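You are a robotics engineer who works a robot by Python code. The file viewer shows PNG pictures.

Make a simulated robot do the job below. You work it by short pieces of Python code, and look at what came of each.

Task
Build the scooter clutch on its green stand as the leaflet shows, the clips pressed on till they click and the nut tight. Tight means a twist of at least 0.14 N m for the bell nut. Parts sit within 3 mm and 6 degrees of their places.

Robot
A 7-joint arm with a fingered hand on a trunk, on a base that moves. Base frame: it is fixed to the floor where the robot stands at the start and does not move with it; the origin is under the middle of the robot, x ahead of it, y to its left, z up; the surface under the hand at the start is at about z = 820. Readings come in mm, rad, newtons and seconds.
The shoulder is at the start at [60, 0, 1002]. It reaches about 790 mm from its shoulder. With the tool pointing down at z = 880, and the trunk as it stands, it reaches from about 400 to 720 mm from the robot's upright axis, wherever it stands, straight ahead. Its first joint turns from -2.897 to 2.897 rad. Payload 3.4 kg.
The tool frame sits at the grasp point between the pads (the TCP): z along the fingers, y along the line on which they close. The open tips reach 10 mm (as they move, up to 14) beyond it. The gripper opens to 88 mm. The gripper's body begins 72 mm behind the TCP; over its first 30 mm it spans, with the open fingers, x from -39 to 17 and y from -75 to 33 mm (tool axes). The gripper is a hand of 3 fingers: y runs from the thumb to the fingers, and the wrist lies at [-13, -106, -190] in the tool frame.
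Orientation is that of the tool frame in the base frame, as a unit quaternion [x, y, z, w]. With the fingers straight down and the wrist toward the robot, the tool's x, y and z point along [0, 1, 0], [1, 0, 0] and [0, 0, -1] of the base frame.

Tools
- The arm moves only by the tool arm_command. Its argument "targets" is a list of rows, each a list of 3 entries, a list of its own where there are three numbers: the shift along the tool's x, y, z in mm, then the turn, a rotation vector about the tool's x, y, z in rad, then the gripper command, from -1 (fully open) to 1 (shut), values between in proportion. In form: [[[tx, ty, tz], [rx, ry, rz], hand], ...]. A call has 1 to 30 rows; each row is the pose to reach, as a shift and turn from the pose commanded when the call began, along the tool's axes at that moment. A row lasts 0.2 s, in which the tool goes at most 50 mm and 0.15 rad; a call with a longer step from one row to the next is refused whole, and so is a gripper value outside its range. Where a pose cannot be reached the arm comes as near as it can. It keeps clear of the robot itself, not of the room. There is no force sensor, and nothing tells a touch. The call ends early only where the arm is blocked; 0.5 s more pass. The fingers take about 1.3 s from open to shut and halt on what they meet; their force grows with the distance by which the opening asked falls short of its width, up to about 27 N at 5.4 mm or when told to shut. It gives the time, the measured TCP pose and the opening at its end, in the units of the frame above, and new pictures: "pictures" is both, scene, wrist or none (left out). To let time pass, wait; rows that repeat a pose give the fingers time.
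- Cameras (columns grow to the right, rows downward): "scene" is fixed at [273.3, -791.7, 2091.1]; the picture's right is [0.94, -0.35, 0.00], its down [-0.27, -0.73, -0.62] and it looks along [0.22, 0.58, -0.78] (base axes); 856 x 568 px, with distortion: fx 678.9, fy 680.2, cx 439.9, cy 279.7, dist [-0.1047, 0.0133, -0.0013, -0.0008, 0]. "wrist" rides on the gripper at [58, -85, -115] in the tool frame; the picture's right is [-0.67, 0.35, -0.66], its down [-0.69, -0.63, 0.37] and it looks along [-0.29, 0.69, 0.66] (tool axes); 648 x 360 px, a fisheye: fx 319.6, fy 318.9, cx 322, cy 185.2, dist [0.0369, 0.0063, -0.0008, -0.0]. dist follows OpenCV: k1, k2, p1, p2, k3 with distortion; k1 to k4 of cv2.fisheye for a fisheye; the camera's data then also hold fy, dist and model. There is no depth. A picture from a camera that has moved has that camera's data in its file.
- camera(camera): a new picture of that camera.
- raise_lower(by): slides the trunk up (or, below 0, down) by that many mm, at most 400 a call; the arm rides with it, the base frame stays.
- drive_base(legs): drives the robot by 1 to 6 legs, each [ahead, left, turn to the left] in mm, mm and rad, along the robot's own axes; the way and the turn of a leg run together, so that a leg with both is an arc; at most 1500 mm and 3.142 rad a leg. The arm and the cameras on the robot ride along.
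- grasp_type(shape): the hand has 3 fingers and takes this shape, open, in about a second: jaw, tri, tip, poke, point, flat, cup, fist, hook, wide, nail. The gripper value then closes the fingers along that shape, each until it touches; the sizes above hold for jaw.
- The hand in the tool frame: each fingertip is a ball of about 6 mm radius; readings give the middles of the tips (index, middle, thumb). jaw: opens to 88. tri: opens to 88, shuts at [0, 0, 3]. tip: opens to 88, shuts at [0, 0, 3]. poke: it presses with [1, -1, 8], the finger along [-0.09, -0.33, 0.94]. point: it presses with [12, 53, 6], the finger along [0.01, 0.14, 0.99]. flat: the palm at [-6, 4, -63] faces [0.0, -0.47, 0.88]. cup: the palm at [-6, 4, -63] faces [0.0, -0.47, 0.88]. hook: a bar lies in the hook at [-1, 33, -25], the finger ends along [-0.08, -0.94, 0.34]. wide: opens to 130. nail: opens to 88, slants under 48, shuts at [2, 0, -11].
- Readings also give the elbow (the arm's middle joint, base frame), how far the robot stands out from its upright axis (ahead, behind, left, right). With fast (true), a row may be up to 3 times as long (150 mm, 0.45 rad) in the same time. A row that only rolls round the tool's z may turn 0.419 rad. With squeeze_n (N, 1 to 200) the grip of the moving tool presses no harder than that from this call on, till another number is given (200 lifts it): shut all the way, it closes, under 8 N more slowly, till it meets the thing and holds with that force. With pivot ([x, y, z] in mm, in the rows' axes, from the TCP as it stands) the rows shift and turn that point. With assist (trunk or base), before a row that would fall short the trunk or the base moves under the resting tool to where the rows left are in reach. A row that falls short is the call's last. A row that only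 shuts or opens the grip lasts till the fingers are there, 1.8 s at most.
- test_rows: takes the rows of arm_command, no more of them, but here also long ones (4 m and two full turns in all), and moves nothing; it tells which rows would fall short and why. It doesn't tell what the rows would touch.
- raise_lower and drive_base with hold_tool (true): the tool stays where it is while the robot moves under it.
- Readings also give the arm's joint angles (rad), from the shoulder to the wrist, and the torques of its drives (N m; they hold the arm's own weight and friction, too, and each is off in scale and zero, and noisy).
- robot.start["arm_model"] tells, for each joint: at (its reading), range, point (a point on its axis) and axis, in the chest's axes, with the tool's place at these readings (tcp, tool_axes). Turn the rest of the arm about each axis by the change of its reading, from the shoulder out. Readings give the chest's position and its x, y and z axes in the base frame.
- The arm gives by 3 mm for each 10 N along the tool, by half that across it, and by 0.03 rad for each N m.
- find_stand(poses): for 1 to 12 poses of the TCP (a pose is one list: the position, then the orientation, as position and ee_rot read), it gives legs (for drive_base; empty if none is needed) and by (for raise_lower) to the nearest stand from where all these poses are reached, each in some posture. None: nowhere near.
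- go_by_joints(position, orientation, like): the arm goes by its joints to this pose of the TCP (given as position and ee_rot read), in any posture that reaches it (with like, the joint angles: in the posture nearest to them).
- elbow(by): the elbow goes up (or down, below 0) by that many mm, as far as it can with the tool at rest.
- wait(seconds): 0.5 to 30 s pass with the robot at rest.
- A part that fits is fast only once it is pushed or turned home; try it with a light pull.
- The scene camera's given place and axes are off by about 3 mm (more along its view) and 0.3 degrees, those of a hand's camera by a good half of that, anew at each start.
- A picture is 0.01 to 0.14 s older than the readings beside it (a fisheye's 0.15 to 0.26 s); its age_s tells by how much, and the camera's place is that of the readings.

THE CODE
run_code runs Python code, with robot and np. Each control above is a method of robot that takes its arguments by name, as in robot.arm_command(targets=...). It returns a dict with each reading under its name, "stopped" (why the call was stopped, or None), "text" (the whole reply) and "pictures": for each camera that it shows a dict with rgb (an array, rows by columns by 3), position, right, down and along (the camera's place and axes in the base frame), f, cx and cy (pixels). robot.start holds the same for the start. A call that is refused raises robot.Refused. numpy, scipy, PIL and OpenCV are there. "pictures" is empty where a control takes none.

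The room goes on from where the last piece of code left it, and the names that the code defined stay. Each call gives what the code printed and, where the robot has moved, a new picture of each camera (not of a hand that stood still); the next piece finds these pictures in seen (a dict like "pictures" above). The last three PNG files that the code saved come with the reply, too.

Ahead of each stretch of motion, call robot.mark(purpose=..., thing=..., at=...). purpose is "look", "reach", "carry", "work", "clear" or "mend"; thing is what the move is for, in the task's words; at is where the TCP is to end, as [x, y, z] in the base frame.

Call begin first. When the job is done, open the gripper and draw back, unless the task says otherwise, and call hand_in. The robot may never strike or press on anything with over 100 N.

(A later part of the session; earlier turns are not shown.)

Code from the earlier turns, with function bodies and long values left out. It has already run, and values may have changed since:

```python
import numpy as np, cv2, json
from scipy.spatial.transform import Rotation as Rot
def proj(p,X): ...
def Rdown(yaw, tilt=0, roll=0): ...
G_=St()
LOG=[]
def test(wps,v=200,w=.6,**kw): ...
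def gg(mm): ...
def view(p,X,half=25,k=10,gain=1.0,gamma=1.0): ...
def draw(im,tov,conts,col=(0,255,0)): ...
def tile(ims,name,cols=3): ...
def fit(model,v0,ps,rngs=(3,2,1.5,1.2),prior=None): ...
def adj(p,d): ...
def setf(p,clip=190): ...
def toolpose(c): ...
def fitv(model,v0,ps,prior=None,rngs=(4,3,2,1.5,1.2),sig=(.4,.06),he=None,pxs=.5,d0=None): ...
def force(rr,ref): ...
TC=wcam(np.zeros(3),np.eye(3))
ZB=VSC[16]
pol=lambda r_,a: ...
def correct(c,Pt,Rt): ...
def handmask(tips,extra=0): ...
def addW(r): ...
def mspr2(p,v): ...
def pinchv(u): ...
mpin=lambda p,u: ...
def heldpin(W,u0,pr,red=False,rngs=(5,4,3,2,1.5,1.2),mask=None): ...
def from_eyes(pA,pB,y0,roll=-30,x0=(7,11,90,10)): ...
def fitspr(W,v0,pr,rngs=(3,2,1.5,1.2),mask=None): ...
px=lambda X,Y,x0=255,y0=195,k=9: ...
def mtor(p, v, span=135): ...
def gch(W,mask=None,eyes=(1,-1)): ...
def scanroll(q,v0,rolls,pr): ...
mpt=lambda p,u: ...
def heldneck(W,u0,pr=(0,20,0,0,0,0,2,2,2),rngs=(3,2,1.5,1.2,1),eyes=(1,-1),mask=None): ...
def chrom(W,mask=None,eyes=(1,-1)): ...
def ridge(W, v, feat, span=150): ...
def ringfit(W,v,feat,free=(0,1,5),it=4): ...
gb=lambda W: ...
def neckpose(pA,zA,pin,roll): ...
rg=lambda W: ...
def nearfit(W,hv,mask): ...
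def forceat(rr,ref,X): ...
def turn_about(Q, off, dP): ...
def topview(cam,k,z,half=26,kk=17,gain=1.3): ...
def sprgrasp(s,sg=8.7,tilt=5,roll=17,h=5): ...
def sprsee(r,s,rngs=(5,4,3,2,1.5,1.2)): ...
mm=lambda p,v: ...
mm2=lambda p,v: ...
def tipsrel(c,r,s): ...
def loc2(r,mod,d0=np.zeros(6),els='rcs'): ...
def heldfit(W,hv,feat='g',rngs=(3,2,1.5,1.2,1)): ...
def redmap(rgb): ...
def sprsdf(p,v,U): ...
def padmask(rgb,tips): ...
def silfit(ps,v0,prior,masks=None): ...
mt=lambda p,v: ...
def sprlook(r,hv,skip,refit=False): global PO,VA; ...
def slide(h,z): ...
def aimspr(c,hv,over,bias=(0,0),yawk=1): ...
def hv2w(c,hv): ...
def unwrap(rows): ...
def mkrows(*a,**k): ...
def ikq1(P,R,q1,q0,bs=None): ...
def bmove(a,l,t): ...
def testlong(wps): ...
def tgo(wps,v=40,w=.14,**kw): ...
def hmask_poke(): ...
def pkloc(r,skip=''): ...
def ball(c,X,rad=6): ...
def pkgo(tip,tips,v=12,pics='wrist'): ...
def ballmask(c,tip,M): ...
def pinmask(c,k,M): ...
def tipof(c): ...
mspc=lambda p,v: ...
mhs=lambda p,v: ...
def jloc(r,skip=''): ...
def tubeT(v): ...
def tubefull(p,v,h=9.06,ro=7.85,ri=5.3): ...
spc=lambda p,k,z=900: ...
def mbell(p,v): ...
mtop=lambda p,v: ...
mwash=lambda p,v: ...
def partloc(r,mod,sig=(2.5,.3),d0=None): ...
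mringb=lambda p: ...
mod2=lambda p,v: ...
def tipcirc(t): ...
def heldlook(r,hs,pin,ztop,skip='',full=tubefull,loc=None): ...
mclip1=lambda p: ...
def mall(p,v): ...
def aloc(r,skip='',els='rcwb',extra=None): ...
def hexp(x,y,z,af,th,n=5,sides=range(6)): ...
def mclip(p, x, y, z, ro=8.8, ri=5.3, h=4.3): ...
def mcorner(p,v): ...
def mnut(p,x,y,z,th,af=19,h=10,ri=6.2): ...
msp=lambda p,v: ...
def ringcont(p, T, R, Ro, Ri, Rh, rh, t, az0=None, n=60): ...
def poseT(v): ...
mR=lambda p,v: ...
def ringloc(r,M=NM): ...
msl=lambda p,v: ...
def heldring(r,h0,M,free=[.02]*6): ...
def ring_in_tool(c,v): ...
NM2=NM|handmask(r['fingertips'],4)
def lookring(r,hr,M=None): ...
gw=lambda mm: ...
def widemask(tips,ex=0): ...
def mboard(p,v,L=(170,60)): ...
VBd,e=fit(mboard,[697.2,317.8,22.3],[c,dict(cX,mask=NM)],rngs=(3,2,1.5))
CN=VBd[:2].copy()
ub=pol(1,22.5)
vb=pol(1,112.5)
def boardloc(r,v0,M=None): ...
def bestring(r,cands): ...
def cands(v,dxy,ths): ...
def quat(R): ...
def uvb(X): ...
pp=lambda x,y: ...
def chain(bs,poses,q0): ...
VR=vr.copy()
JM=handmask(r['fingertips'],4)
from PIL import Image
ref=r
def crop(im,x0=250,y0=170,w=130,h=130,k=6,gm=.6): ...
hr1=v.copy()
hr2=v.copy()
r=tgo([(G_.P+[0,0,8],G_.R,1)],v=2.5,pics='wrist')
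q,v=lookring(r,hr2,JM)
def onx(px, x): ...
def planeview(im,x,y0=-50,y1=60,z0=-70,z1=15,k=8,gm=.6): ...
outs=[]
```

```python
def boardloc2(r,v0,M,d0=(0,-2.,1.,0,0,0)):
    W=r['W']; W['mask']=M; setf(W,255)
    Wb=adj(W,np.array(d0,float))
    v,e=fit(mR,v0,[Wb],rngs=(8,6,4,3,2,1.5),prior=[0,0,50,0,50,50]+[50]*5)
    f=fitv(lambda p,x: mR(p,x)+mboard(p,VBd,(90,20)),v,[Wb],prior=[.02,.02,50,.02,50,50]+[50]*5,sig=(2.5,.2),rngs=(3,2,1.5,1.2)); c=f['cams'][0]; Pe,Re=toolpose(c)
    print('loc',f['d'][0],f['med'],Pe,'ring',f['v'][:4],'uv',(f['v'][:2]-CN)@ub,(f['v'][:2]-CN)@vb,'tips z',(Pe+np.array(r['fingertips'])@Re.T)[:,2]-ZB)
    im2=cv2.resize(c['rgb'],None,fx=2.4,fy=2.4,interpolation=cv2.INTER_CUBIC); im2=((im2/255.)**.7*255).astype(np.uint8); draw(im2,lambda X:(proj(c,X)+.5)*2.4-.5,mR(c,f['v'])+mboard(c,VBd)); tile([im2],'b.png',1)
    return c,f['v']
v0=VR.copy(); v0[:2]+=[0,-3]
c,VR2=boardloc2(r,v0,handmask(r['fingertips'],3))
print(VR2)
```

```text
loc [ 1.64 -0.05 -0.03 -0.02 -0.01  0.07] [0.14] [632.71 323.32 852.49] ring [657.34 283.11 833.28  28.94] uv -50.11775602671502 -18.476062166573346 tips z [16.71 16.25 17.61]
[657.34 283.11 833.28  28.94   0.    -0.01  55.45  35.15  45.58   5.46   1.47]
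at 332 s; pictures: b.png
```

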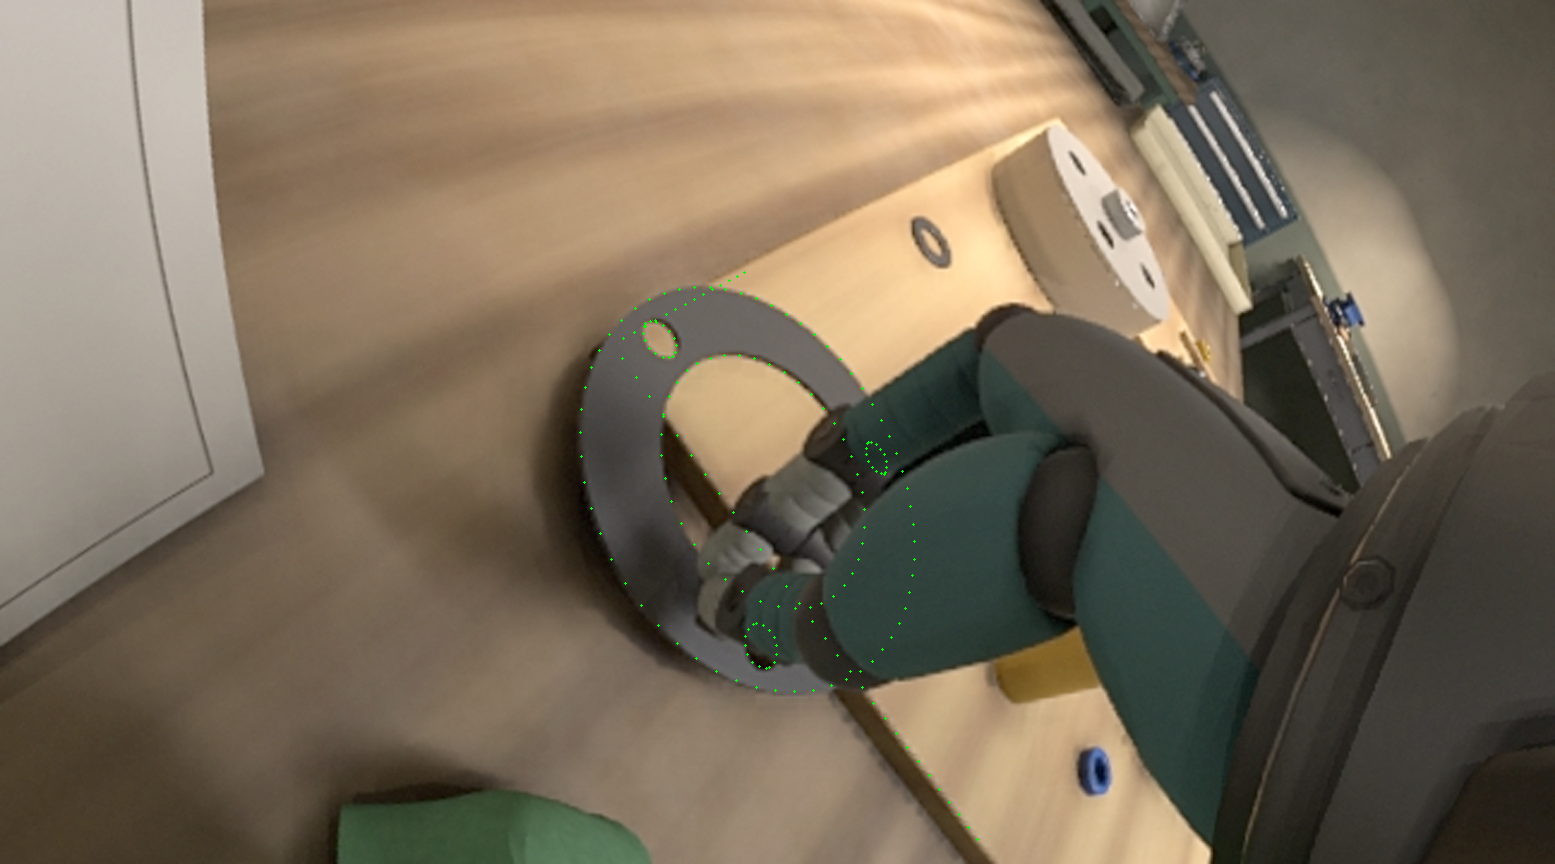

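```python
VR=VR2.copy()
ga=113.
Rg=Rdown(ga-180,-9); print(Rg.round(3))
Rh=Rdown(ga-180)
Pg=np.r_[VR[:2]+pol(46.0,ga),835.4]+1.7*Rh[:,0]
tipsO=np.array([[5,19,3],[-9.5,19,3.2],[0,-19.6,3]])
tp=Pg+tipsO@Rg.T; print(Pg,np.linalg.norm(tp[:,:2]-VR[:2],axis=1),(tp[:,:2]-VBd[:2])@pol(1,112.6),tp[:,2])
Pt=Pg+[0,0,12]
P,R=correct(c,Pt,Rg)
print(P,test([(P,R,gg(26))],v=10,w=.07))
```

```text
[[ 0.92  0.39 -0.06]
 [ 0.39 -0.91  0.14]
 [ 0.   -0.16 -0.99]]
[640.93 326.12 835.4 ] [28.5  28.81 65.85] [ 9.36  9.29 47.45] [829.46 829.27 835.5 ]
[638.84 328.05 846.61] every row is in reach
fingertips at the last pose, as now bent (base frame): [[645.0, 326.0, 843.0], [631.0, 322.0, 843.0], [637.0, 329.0, 845.0]]
at 332 s; pictures: scene, wrist
```

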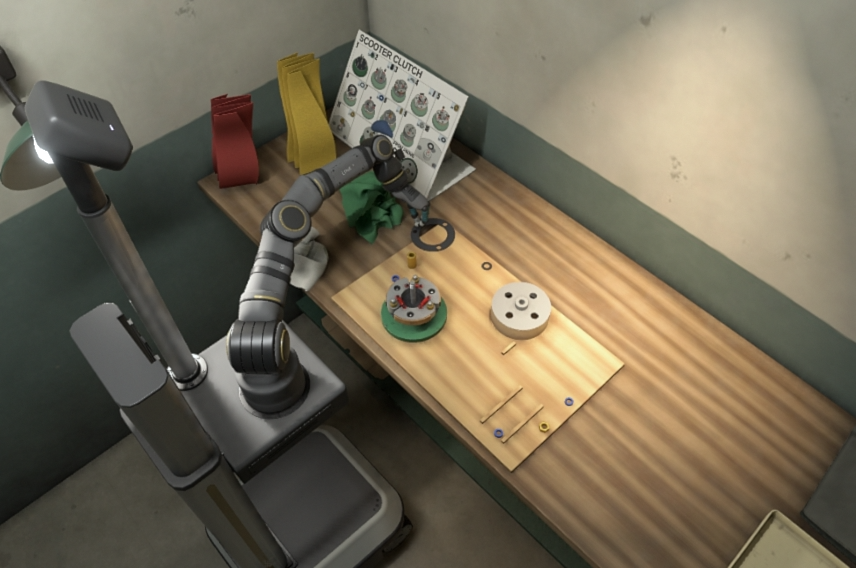

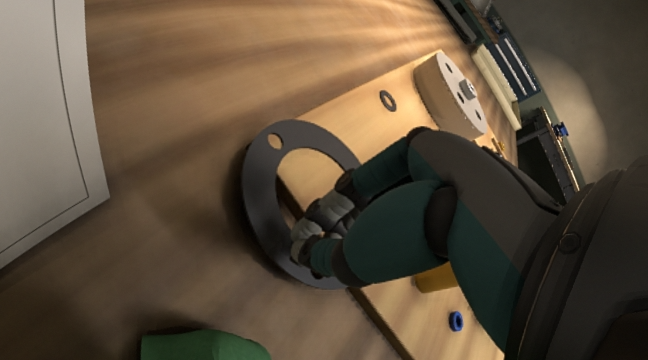

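```python
Pt=Pg+[0,0,13]
P,R=correct(c,Pt,Rg)
robot.mark(purpose='mend',thing='side plate',at=[float(x) for x in Pg])
r=tgo([(P,R,gg(26))],v=5,w=.07,pics='both')
ref=r
def tipinfo(r,c):
    Pe,Re=toolpose(c); tp=Pe+np.array(r['fingertips'])@Re.T
    print('rad',np.linalg.norm(tp[:,:2]-VR[:2],axis=1),'v',(tp[:,:2]-VBd[:2])@pol(1,112.6),'z',tp[:,2]); return Pe,Re
c=ringloc(r,JM); Pe,Re=tipinfo(r,c); print(Pe-Pt,Rot.from_matrix(Re@Rg.T).as_rotvec()*57.3)
Image.fromarray(c['rgb']).resize((1296,720),Image.BICUBIC).save('w.png')
```

```text
t 333.2 aim [638.84 328.05 847.61] est-aim [-1.45 -0.79  0.07] rerr [ 0.06 -0.22  0.55] gap 26.1 None
   tips [[4.7, 18.0, 2.9], [-9.1, 19.2, 3.1], [0.0, -20.7, 2.2]] q [-0.579, 1.337, -0.944, 0.445, 0.429, 1.637, 1.778] tau [-0.71, -17.35, -3.84, -2.78, -0.32, -0.09, -0.06]
loc [ 3.15 -1.78  0.49 -0.07 -0.08  0.13] [0.19] [640.91 325.27 848.23] tips [[652.15 311.24 842.62]
 [632.62 344.34 849.22]]
rad [28.6  27.7  66.03] v [ 9.57  8.21 47.63] z [842.62 842.2  849.22]
[-0.02 -0.85 -0.17] [-0.11 -0.23  0.49]
at 333 s; pictures: scene, wrist, w.png
```

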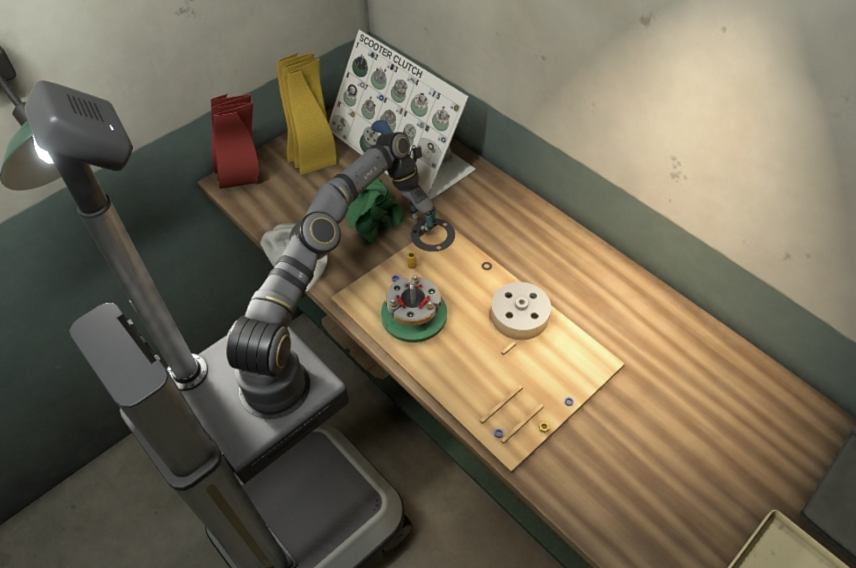

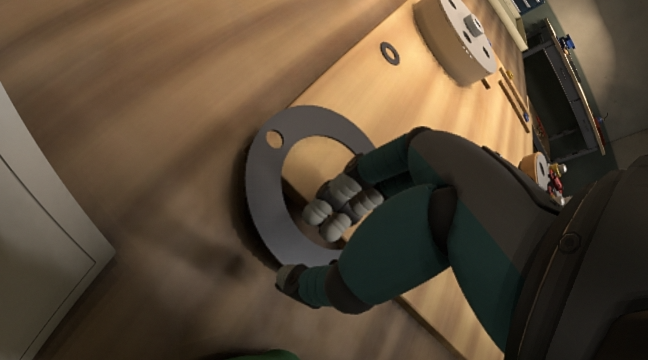

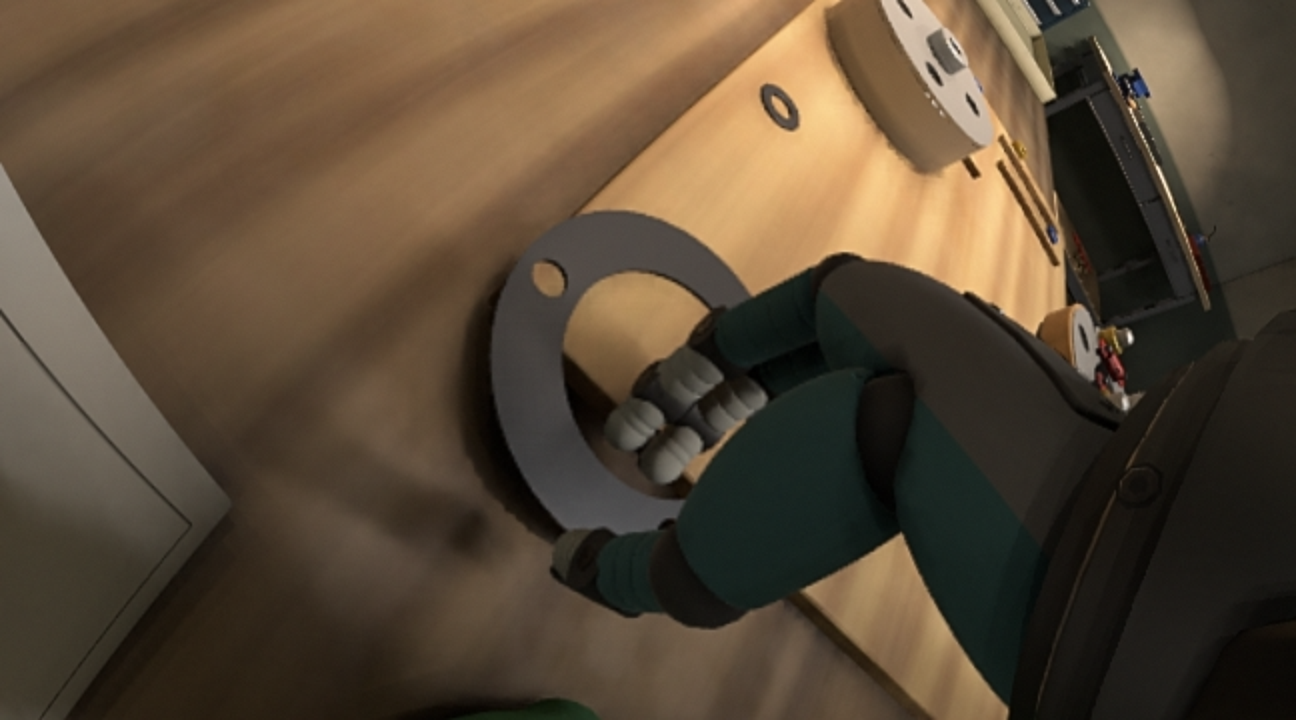

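```python
Pg[2]=835.1
P,R=correct(c,Pg,Rg)
r=tgo([(P,R,G_.g)],v=3.5,pics='wrist')
print(force(r,ref))
c=ringloc(r,JM); Pe,Re=tipinfo(r,c); print(Pe-Pg,Rot.from_matrix(Re@Rg.T).as_rotvec()*57.3)
Image.fromarray(c['rgb']).resize((1296,720),Image.BICUBIC).save('w.png')
```

```text
t 335.4 aim [638.28 328.59 834.5 ] est-aim [-0.26  0.04  3.07] rerr [-0.36 -0.16  0.48] gap 26.4 None
   tips [[4.7, 18.0, 2.9], [-8.9, 17.1, 3.2], [0.0, -20.7, 2.2]] q [-0.552, 1.375, -0.935, 0.38, 0.433, 1.655, 1.803] tau [0.17, -11.57, -1.9, -0.63, 0.15, 0.14, -0.11]
[ 0.25  1.85 10.19]
loc [ 2.9  -2.02  0.84 -0.05 -0.1   0.04] [0.2] [641.21 326.48 838.44] tips [[652.34 312.36 832.86]
 [633.04 345.6  839.38]]
rad [29.67 30.54 67.05] v [10.53 11.34 48.64] z [832.86 832.73 839.38]
[0.28 0.36 3.34] [-0.38 -0.01  0.14]
at 335 s; pictures: scene, wrist, w.png
```

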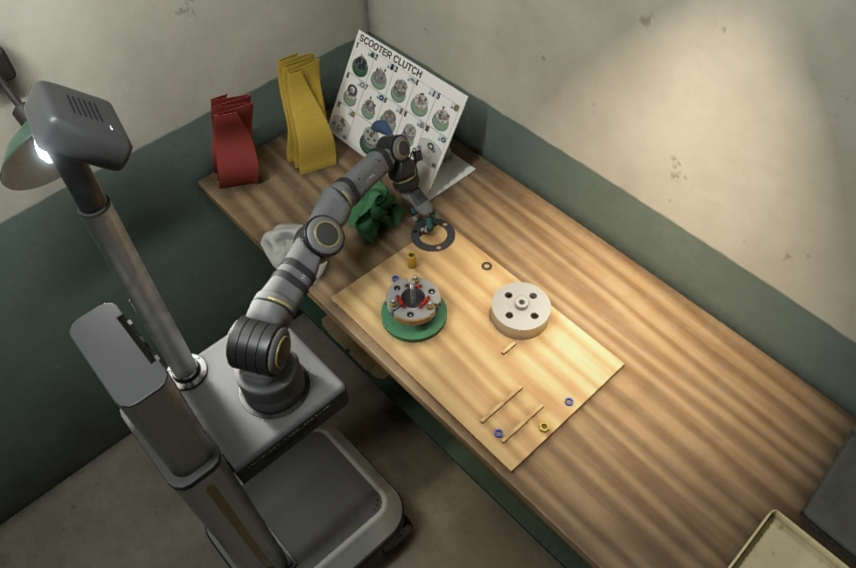

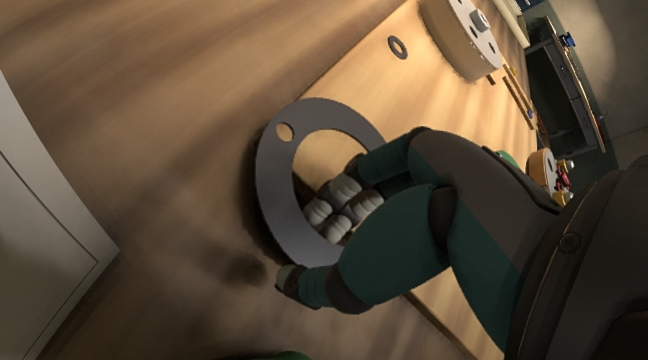

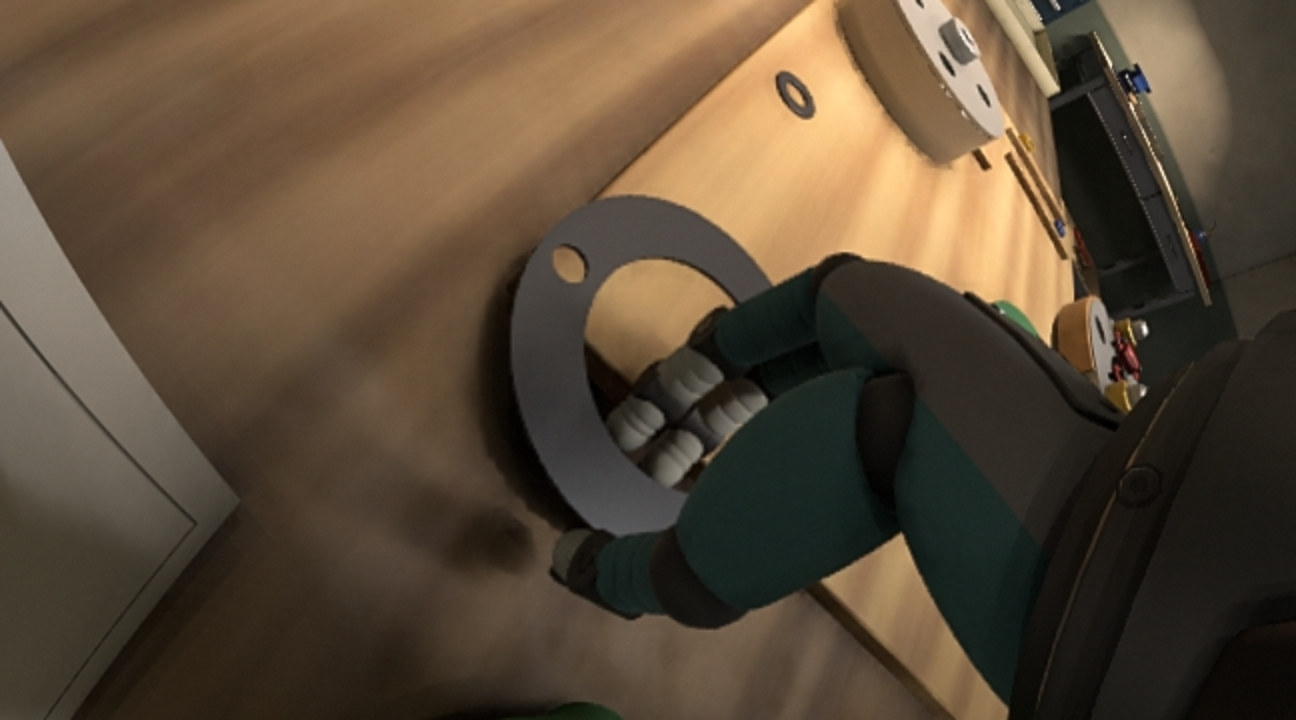

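```python
X=np.r_[CN-ub*150,ZB]
im,tov,topx=view(c,X,half=30,k=12,gamma=.55)
for dz in(0,-6,-10.4):
    pts=np.array([np.r_[CN-ub*s,ZB+dz] for s in np.arange(110,200,6)])
    for p_ in tov(pts): cv2.circle(im,(int(p_[0]),int(p_[1])),1,(0,255,0),-1)
X=np.r_[CN-ub*50,ZB]
im2,tov,topx=view(c,X,half=30,k=12,gamma=.55)
for dz in(0,-6,-10.4):
    pts=np.array([np.r_[CN-ub*s,ZB+dz] for s in np.arange(10,100,4)])
    for p_ in tov(pts): cv2.circle(im2,(int(p_[0]),int(p_[1])),1,(0,255,0),-1)
tp=Pe+np.array(r['fingertips'])@Re.T
for p_ in tov(tp): cv2.circle(im2,(int(p_[0]),int(p_[1])),72,(255,0,0),1)
Image.fromarray(np.hstack([im,im2])).save('z.png')
```

```text
at 335 s; pictures: z.png
```

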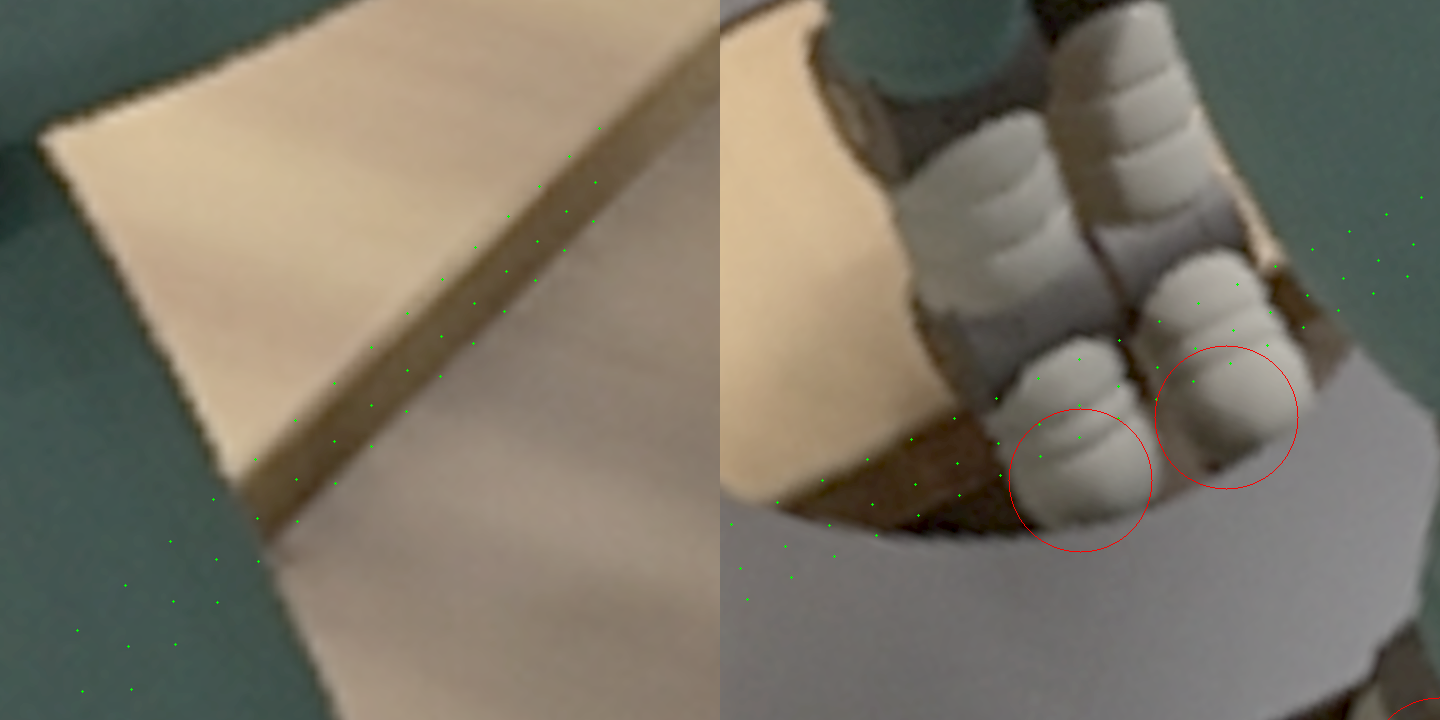

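```python
P=G_.P+np.r_[pol(1.3,ga),0.3]
r=tgo([(P,G_.R,gg(21.5))],v=1,pics='wrist')
print(force(r,ref))
c,v=boardloc2(r,VR,JM,d0=(2.9,-2,.8,0,0,0)); Pe,Re=toolpose(c); print(Pe-Pg)
q,hv=lookring(r,ring_in_tool(c,v),JM)
Image.fromarray(c['rgb']).resize((1296,720),Image.BICUBIC).save('w.png')
```

```text
t 336.9 aim [637.67 329.8  836.03] est-aim [ 0.7  -0.8   1.03] rerr [-0.08 -0.18  0.17] gap 21.2 None
   tips [[5.5, 17.2, 4.4], [-8.5, 16.1, 2.5], [0.0, -17.6, 3.2]] q [-0.541, 1.384, -0.932, 0.354, 0.433, 1.665, 1.808] tau [-0.7, -13.27, -1.68, -1.76, 0.32, 0.12, -0.06]
[1.1  0.22 7.36]
loc [-0.16  0.01  0.32 -0.02 -0.01  0.  ] [0.15] [641.14 326.98 838.2 ] ring [656.62 285.26 833.28  28.56] uv -49.965909708714534 -16.220260826482804 tips z [-2.08  0.01  4.44]
[0.21 0.86 3.1 ]
ring [44.59 -2.05  2.1  95.47 -0.04 -8.69] 53.412149652130275 far/near [[99.4, -2.1, 10.5], [-10.2, -2.1, -6.3]]
at 337 s; pictures: scene, wrist, b.png, w.png
```

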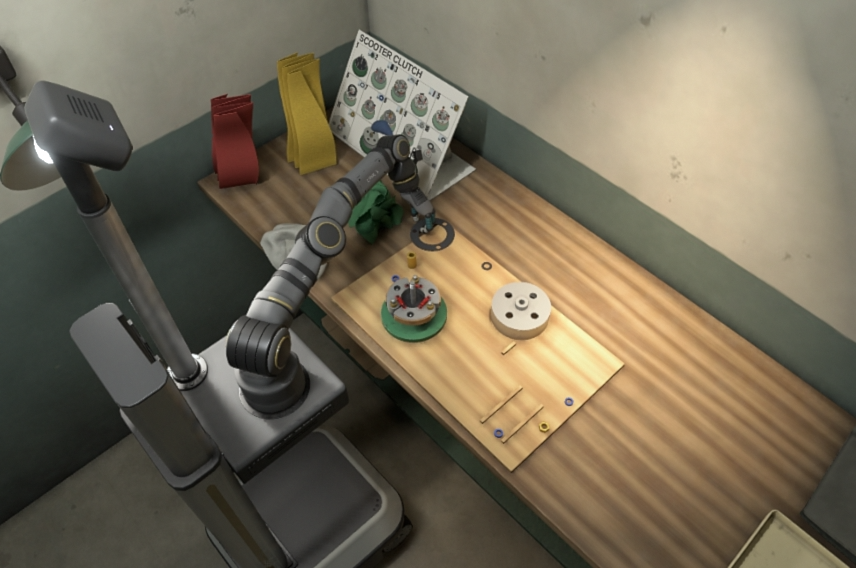

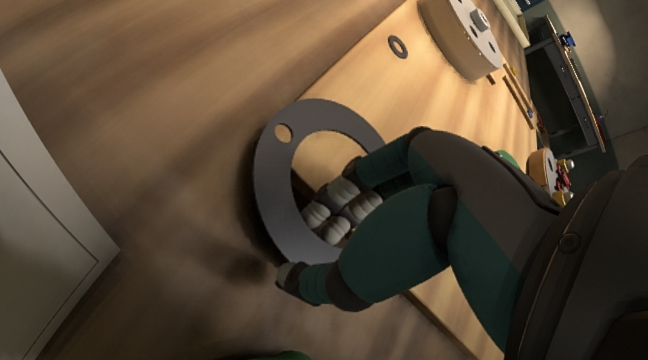

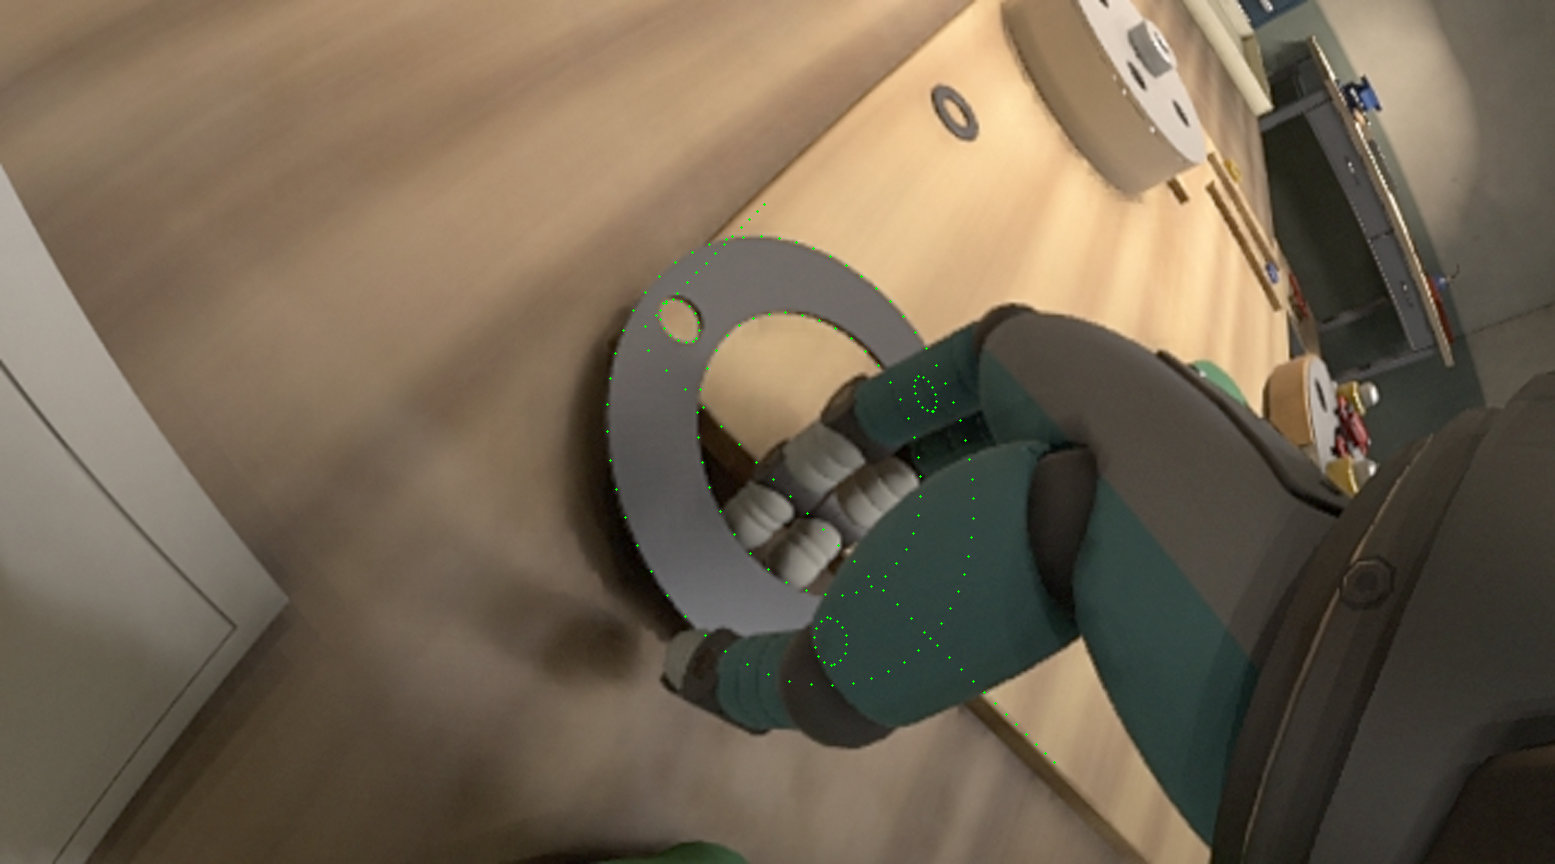

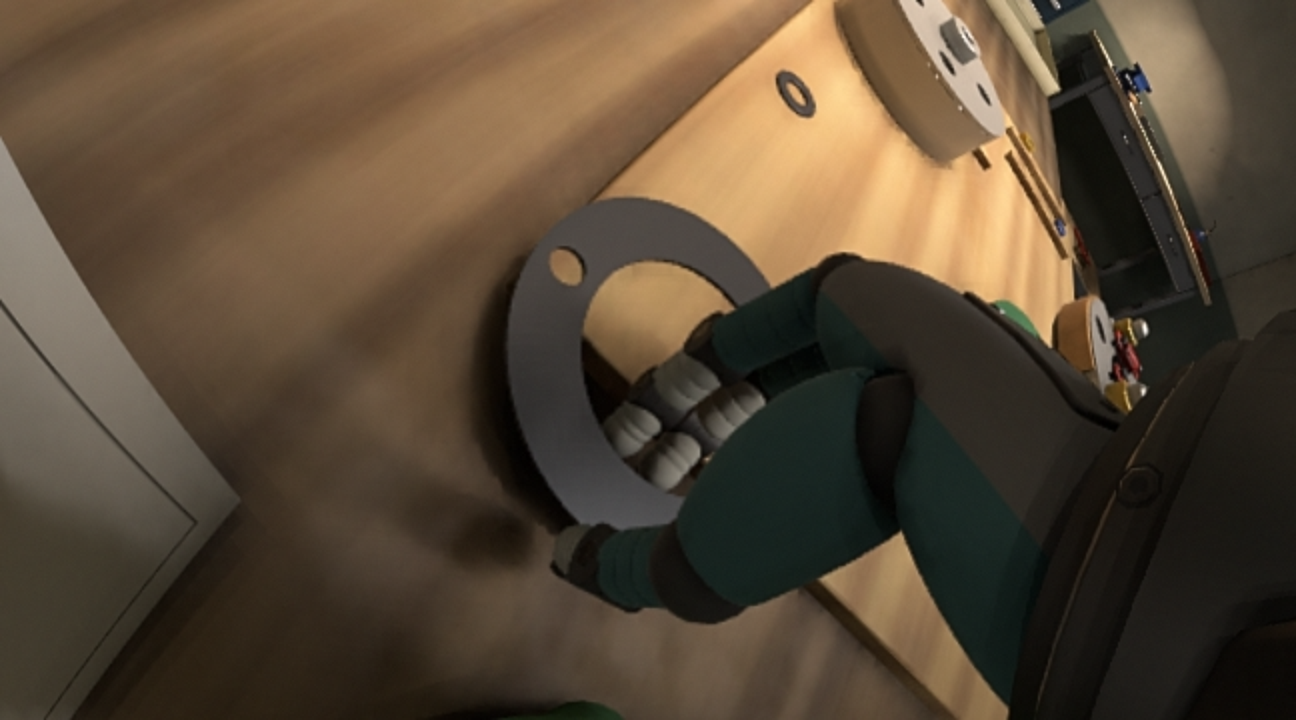

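```python
for i in list(range(36,66)):
    x=LOG[i]; print(i,'%.1f'%x['clock'],x['position'],x['finger_gap'],list(x['pictures']))
ims=[]
for i in (59,60,61,62,63,64):
    x=LOG[i]
    if 'wrist' in x['pictures']:
        z=crop(x['pictures']['wrist']['rgb'],200,120,170,200,3,.7); cv2.putText(z,'%d t%.1f'%(i,x['clock']),(5,20),0,.7,(255,255,0),2); ims.append(z)
tile(ims,'z.png',3)
```

```text
36 65.2 [694.5, 89.7, 845.0] 27.4 ['scene', 'wrist']
37 68.2 [503.3, 103.1, 935.1] 26.1 ['scene', 'wrist']
38 70.3 [500.8, 103.0, 934.2] 23.9 ['scene', 'wrist']
39 70.9 [502.9, 104.5, 933.6] 23.9 ['scene', 'wrist']
40 72.1 [503.4, 104.4, 927.5] 24.2 ['scene', 'wrist']
41 73.5 [503.6, 104.7, 915.2] 24.1 ['scene', 'wrist']
42 74.6 [502.6, 102.8, 903.2] 23.7 ['scene', 'wrist']
43 75.8 [503.1, 103.6, 894.8] 24.0 ['scene', 'wrist']
44 76.6 [501.8, 104.9, 894.3] 32.3 ['wrist']
45 81.0 [714.9, -201.9, 877.0] 49.9 ['scene', 'wrist']
46 82.1 [711.9, -202.1, 847.5] 43.2 []
47 83.6 [711.9, -202.2, 847.1] 23.8 ['wrist']
48 88.1 [577.3, 79.0, 936.9] 22.0 ['scene', 'wrist']
49 89.2 [574.4, 76.8, 932.9] 22.0 ['scene', 'wrist']
50 90.6 [576.8, 79.6, 924.3] 21.9 ['scene', 'wrist']
51 91.8 [576.2, 79.8, 912.0] 21.5 ['scene', 'wrist']
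52 93.0 [575.6, 78.0, 904.6] 21.5 ['scene', 'wrist']
53 94.2 [575.1, 78.1, 897.6] 21.7 ['scene', 'wrist']
54 95.0 [573.3, 77.1, 895.7] 22.2 []
55 95.7 [573.6, 77.1, 895.6] 31.1 ['wrist']
56 99.4 [814.7, -194.5, 877.7] 49.3 ['scene', 'wrist']
57 100.6 [816.6, -193.5, 846.1] 42.5 []
58 102.0 [816.6, -193.4, 846.0] 24.8 ['wrist']
59 105.7 [514.0, 27.0, 934.3] 23.5 ['scene', 'wrist']
60 106.5 [514.9, 27.6, 933.0] 23.5 ['scene', 'wrist']
61 107.7 [513.9, 27.0, 925.4] 23.7 ['scene', 'wrist']
62 109.2 [515.0, 25.7, 914.4] 23.7 ['scene', 'wrist']
63 110.4 [515.3, 27.0, 905.7] 23.7 ['scene', 'wrist']
64 111.8 [514.2, 25.8, 895.4] 23.7 ['scene', 'wrist']
65 113.2 [514.3, 25.6, 895.0] 39.8 ['wrist']
at 337 s; pictures: z.png
```

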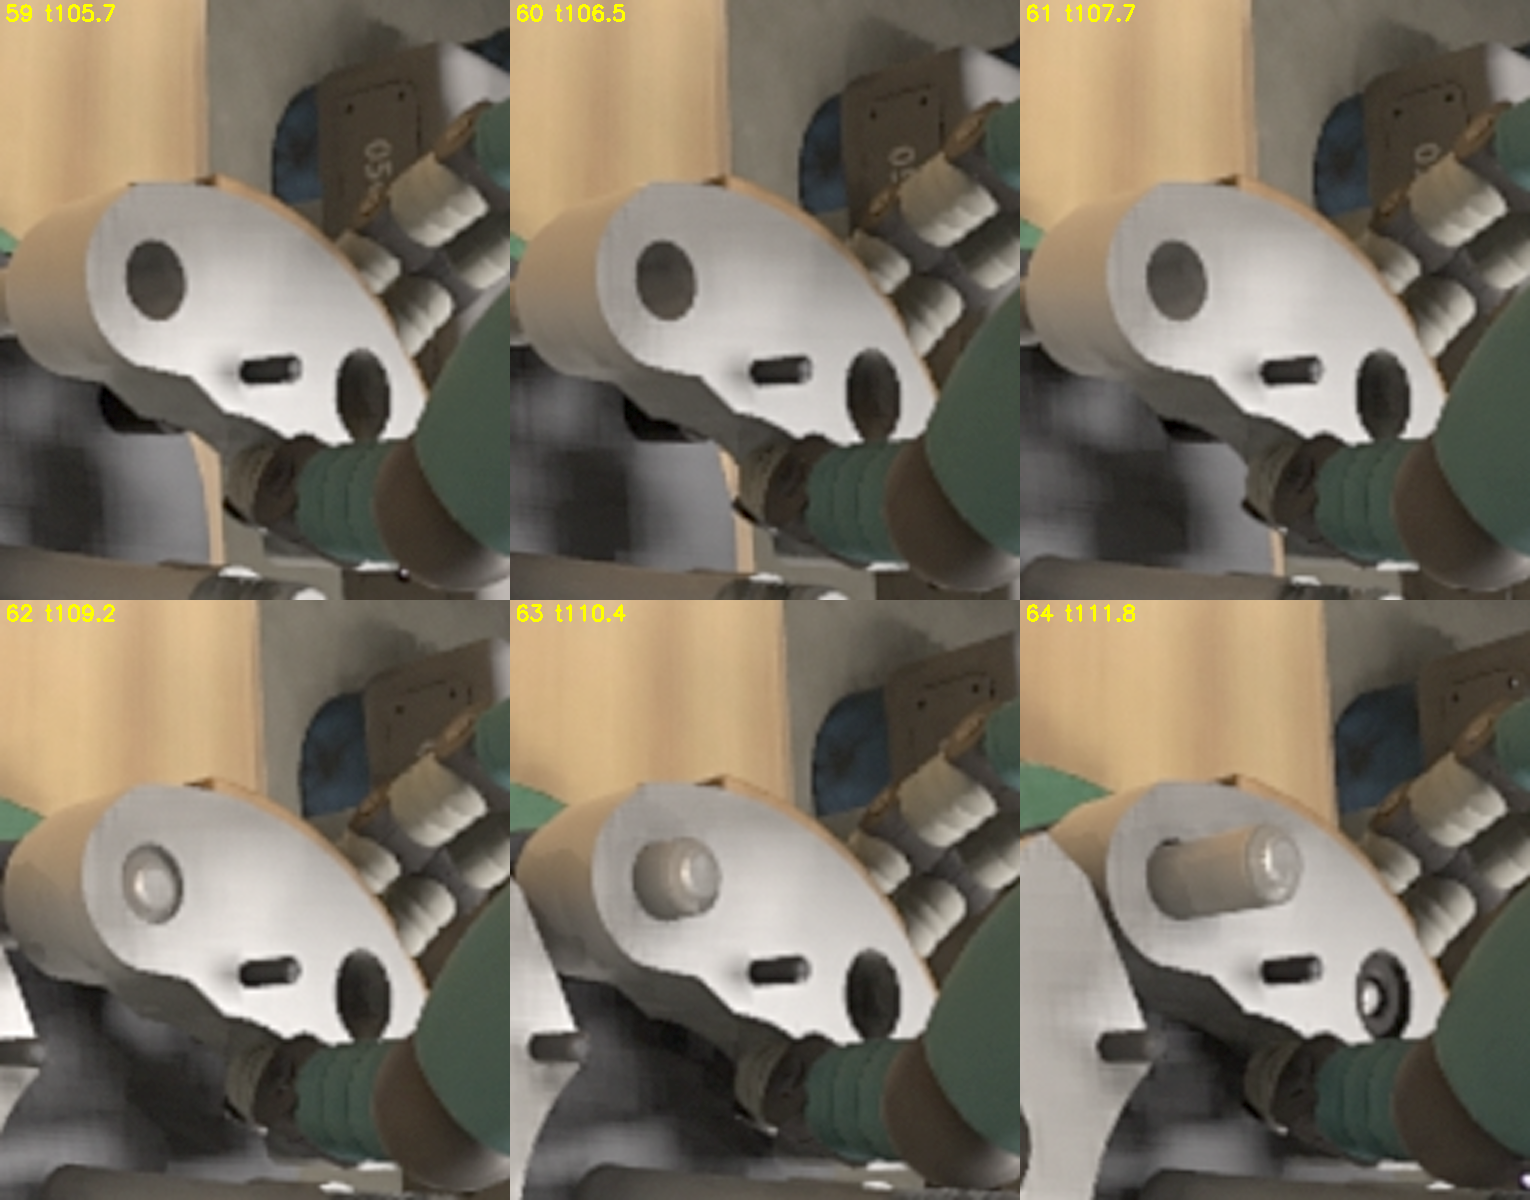

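```python
ims=[]
for i in range(157,163):
    x=LOG[i]; print(i,'%.1f'%x['clock'],x['position'],x['finger_gap'],x['fingertips'],list(x['pictures']))
    if 'wrist' in x['pictures']:
        z=crop(x['pictures']['wrist']['rgb'],220,100,170,200,3,.6); cv2.putText(z,'%d t%.1f'%(i,x['clock']),(5,20),0,.7,(255,255,0),2); ims.append(z)
tile(ims,'z.png',3)
for i in (159,160):
    x=LOG[i]
    if 'W' in x:
        for yaw in (0,30,60,90):
            q_,v_=lookring(x,np.r_[45,2,5,yaw,0,0],NM2)
```

```text
157 283.7 [631.9, 198.4, 836.5] 30.5 [[1.0, 20.6, -9.0], [-6.4, -3.1, -39.9], [1.4, -23.0, -12.6]] ['scene', 'wrist']
158 285.3 [631.3, 200.2, 828.7] 30.5 [[1.0, 20.6, -9.0], [-6.4, -3.1, -39.9], [1.4, -23.0, -12.6]] ['wrist']
159 287.0 [631.0, 199.7, 828.4] 15.3 [[2.1, 12.1, -10.9], [-6.8, -2.8, -43.5], [1.3, -15.3, -12.0]] ['wrist']
160 288.3 [630.8, 199.8, 842.1] 13.4 [[2.9, 12.3, -10.2], [-7.5, -2.6, -49.0], [2.0, -14.5, -11.9]] ['wrist']
161 290.3 [631.6, 197.2, 854.7] 0.1 [[4.3, 2.7, -11.3], [-7.4, -3.4, -46.4], [2.4, -4.8, -12.2]] ['wrist']
162 292.1 [667.4, 229.9, 867.6] 19.5 [[1.7, 16.4, -9.6], [-7.4, -2.6, -40.3], [2.4, -15.3, -11.9]] ['wrist']
ring [43.25 -3.2   6.19 -5.97 -0.06  0.15] 44.68005115662456 far/near [[98.7, -3.2, 6.0], [-12.1, -3.2, 6.3]]
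ring [43.5  -3.24  5.95 38.31  0.05  0.09] 43.91249480361996 far/near [[98.9, -3.2, 5.9], [-11.9, -3.2, 6.0]]
ring [43.27 -3.19  6.09 57.34  0.18  0.08] 42.56798298337092 far/near [[98.7, -3.2, 6.0], [-12.1, -3.2, 6.2]]
ring [43.37 -3.23  6.04 92.03  0.05  0.1 ] 47.0 far/near [[98.8, -3.2, 5.9], [-12.0, -3.2, 6.1]]
ring [43.13  1.9   0.09 -1.28  1.44  7.51] 29.955169652900096 far/near [[98.1, 2.0, -7.1], [-11.8, 1.8, 7.3]]
ring [42.65  2.15 -0.18 32.44  2.31  7.84] 36.883499422392205 far/near [[97.5, 2.3, -7.7], [-12.2, 2.0, 7.4]]
ring [42.8   2.   -0.35 61.87  2.49  7.82] 35.414215591903336 far/near [[97.7, 2.2, -7.9], [-12.1, 1.8, 7.2]]
ring [43.3   1.95 -0.81 94.95  2.46  7.69] 39.073075661646484 far/near [[98.2, 2.1, -8.2], [-11.6, 1.8, 6.6]]
at 337 s; pictures: z.png
```

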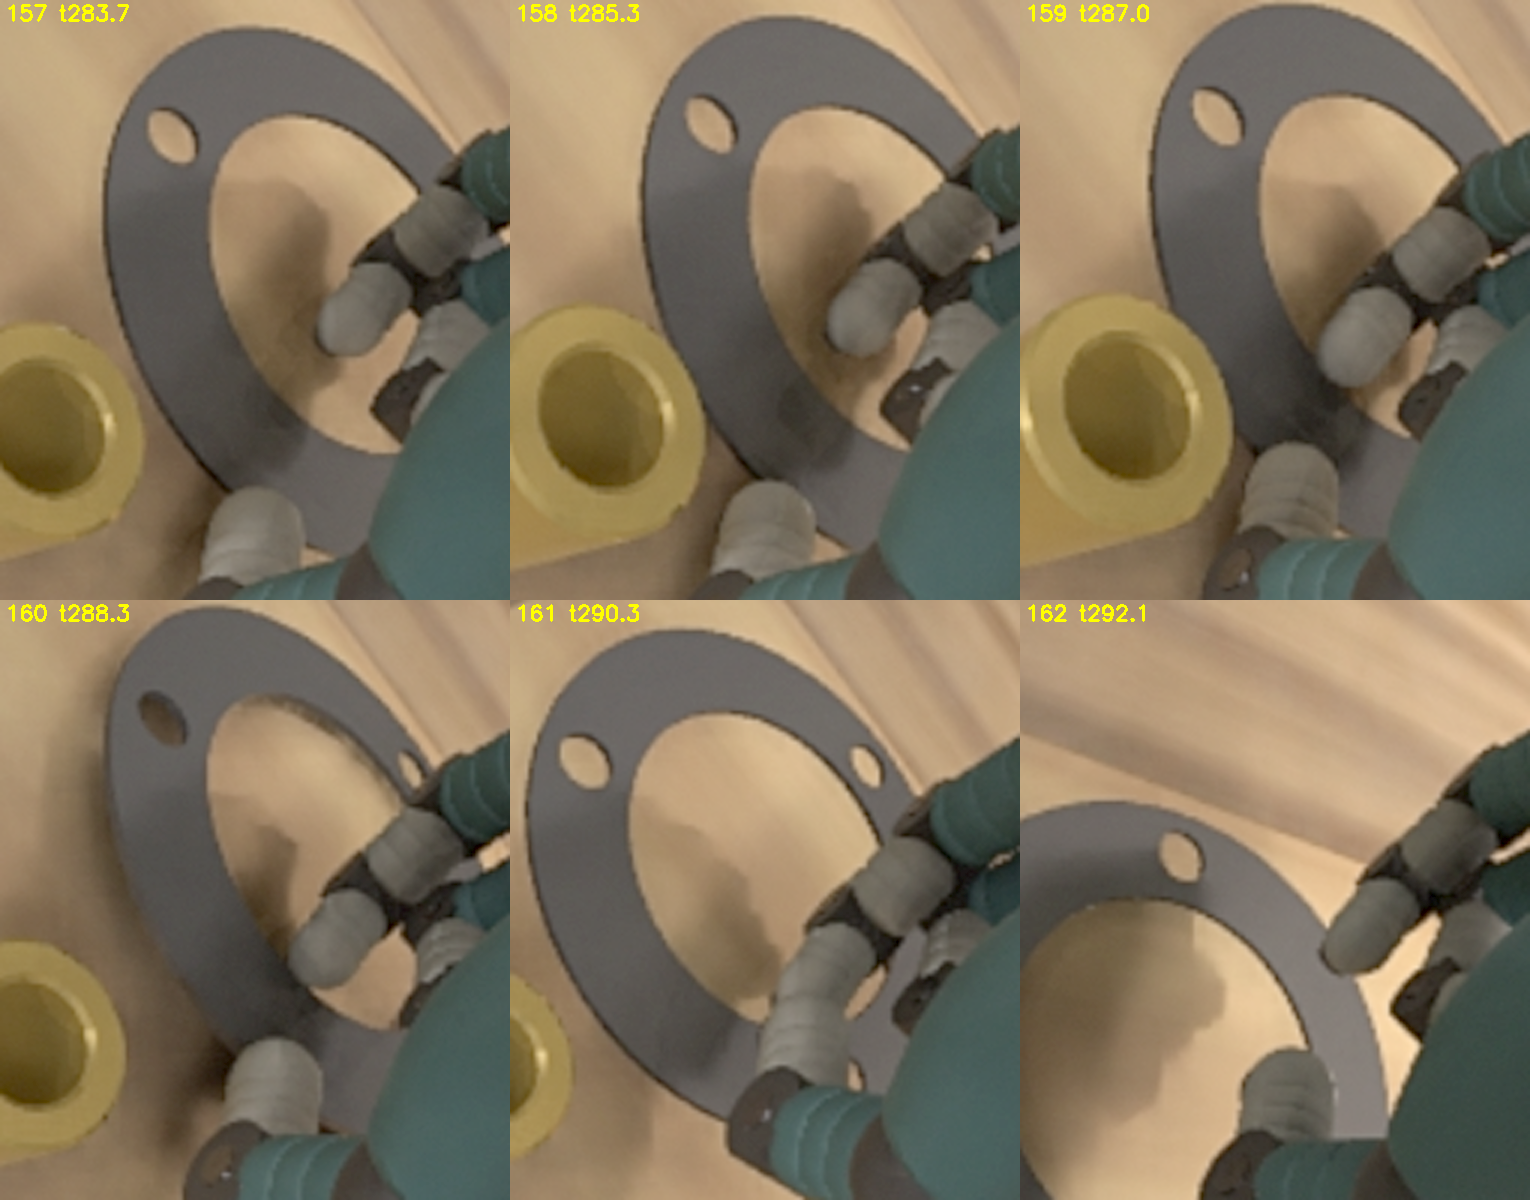

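```python
ims=[]
for i in range(163,173):
    x=LOG[i]; print(i,'%.1f'%x['clock'],x['position'],x['finger_gap'],x['fingertips'],x['joint torques'])
    if 'wrist' in x['pictures']:
        z=crop(x['pictures']['wrist']['rgb'],200,110,200,250,2,.6); cv2.putText(z,'%d t%.1f'%(i,x['clock']),(5,20),0,.7,(255,255,0),2); ims.append(z)
tile(ims,'z.png',5)
```

```text
163 295.0 [667.1, 229.8, 852.6] 79.5 [[4.6, 42.2, 5.4], [-8.1, 46.6, 2.7], [-0.2, -46.9, 2.1]] [-0.39, -14.19, -6.24, -3.41, -0.18, -0.31, 0.01]
164 297.6 [670.2, 245.6, 842.5] 75.3 [[6.4, 46.0, 3.2], [-9.3, 45.8, 3.6], [1.3, -44.8, 1.6]] [-0.07, -13.7, -4.4, -3.08, 0.09, -0.13, -0.04]
165 299.8 [668.9, 263.9, 842.0] 65.5 [[5.0, 39.1, 4.3], [-9.7, 38.8, 3.2], [0.0, -41.0, 2.0]] [-0.97, -11.25, -2.32, -2.59, 0.52, -0.24, 0.1]
166 302.0 [667.2, 290.2, 842.5] 65.4 [[5.0, 39.1, 4.3], [-10.4, 36.8, 3.7], [-0.8, -36.8, 2.5]] [-1.16, -12.95, -2.45, -2.36, 0.31, -0.13, -0.03]
167 304.2 [669.3, 317.6, 842.9] 61.8 [[5.8, 37.5, 2.9], [-9.5, 37.2, 2.7], [-0.7, -38.1, 2.9]] [-1.49, -13.17, -1.72, -2.99, 0.39, -0.05, -0.05]
168 307.5 [668.8, 288.1, 836.7] 121.7 [[5.5, 65.8, -9.2], [-9.3, 67.4, -8.7], [0.5, -67.1, -9.6]] [-0.6, -17.35, -4.69, -3.32, -0.27, -0.29, -0.07]
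169 309.6 [668.1, 290.0, 829.2] 118.6 [[5.0, 63.8, -7.4], [-9.0, 63.9, -4.9], [0.1, -65.1, -7.4]] [-0.36, -16.81, -4.92, -3.45, -0.27, -0.23, 0.02]
170 310.9 [667.2, 290.7, 828.6] 107.0 [[5.7, 59.4, -2.8], [-8.6, 58.8, -0.5], [0.0, -60.5, -3.9]] [-0.08, -15.36, -3.54, -2.88, -0.07, 0.13, -0.15]
171 313.1 [664.9, 283.8, 852.2] 70.8 [[4.3, 35.4, 3.4], [-9.3, 38.8, 2.8], [1.2, -42.6, 3.5]] [-0.34, -16.2, -5.12, -3.78, -0.24, -0.23, 0.0]
172 316.7 [658.4, 289.8, 867.7] 61.1 [[4.8, 35.5, 5.0], [-10.2, 35.7, 3.6], [-0.5, -35.9, 2.9]] [-0.37, -16.68, -4.74, -3.52, -0.27, -0.22, -0.03]
at 337 s; pictures: z.png
```

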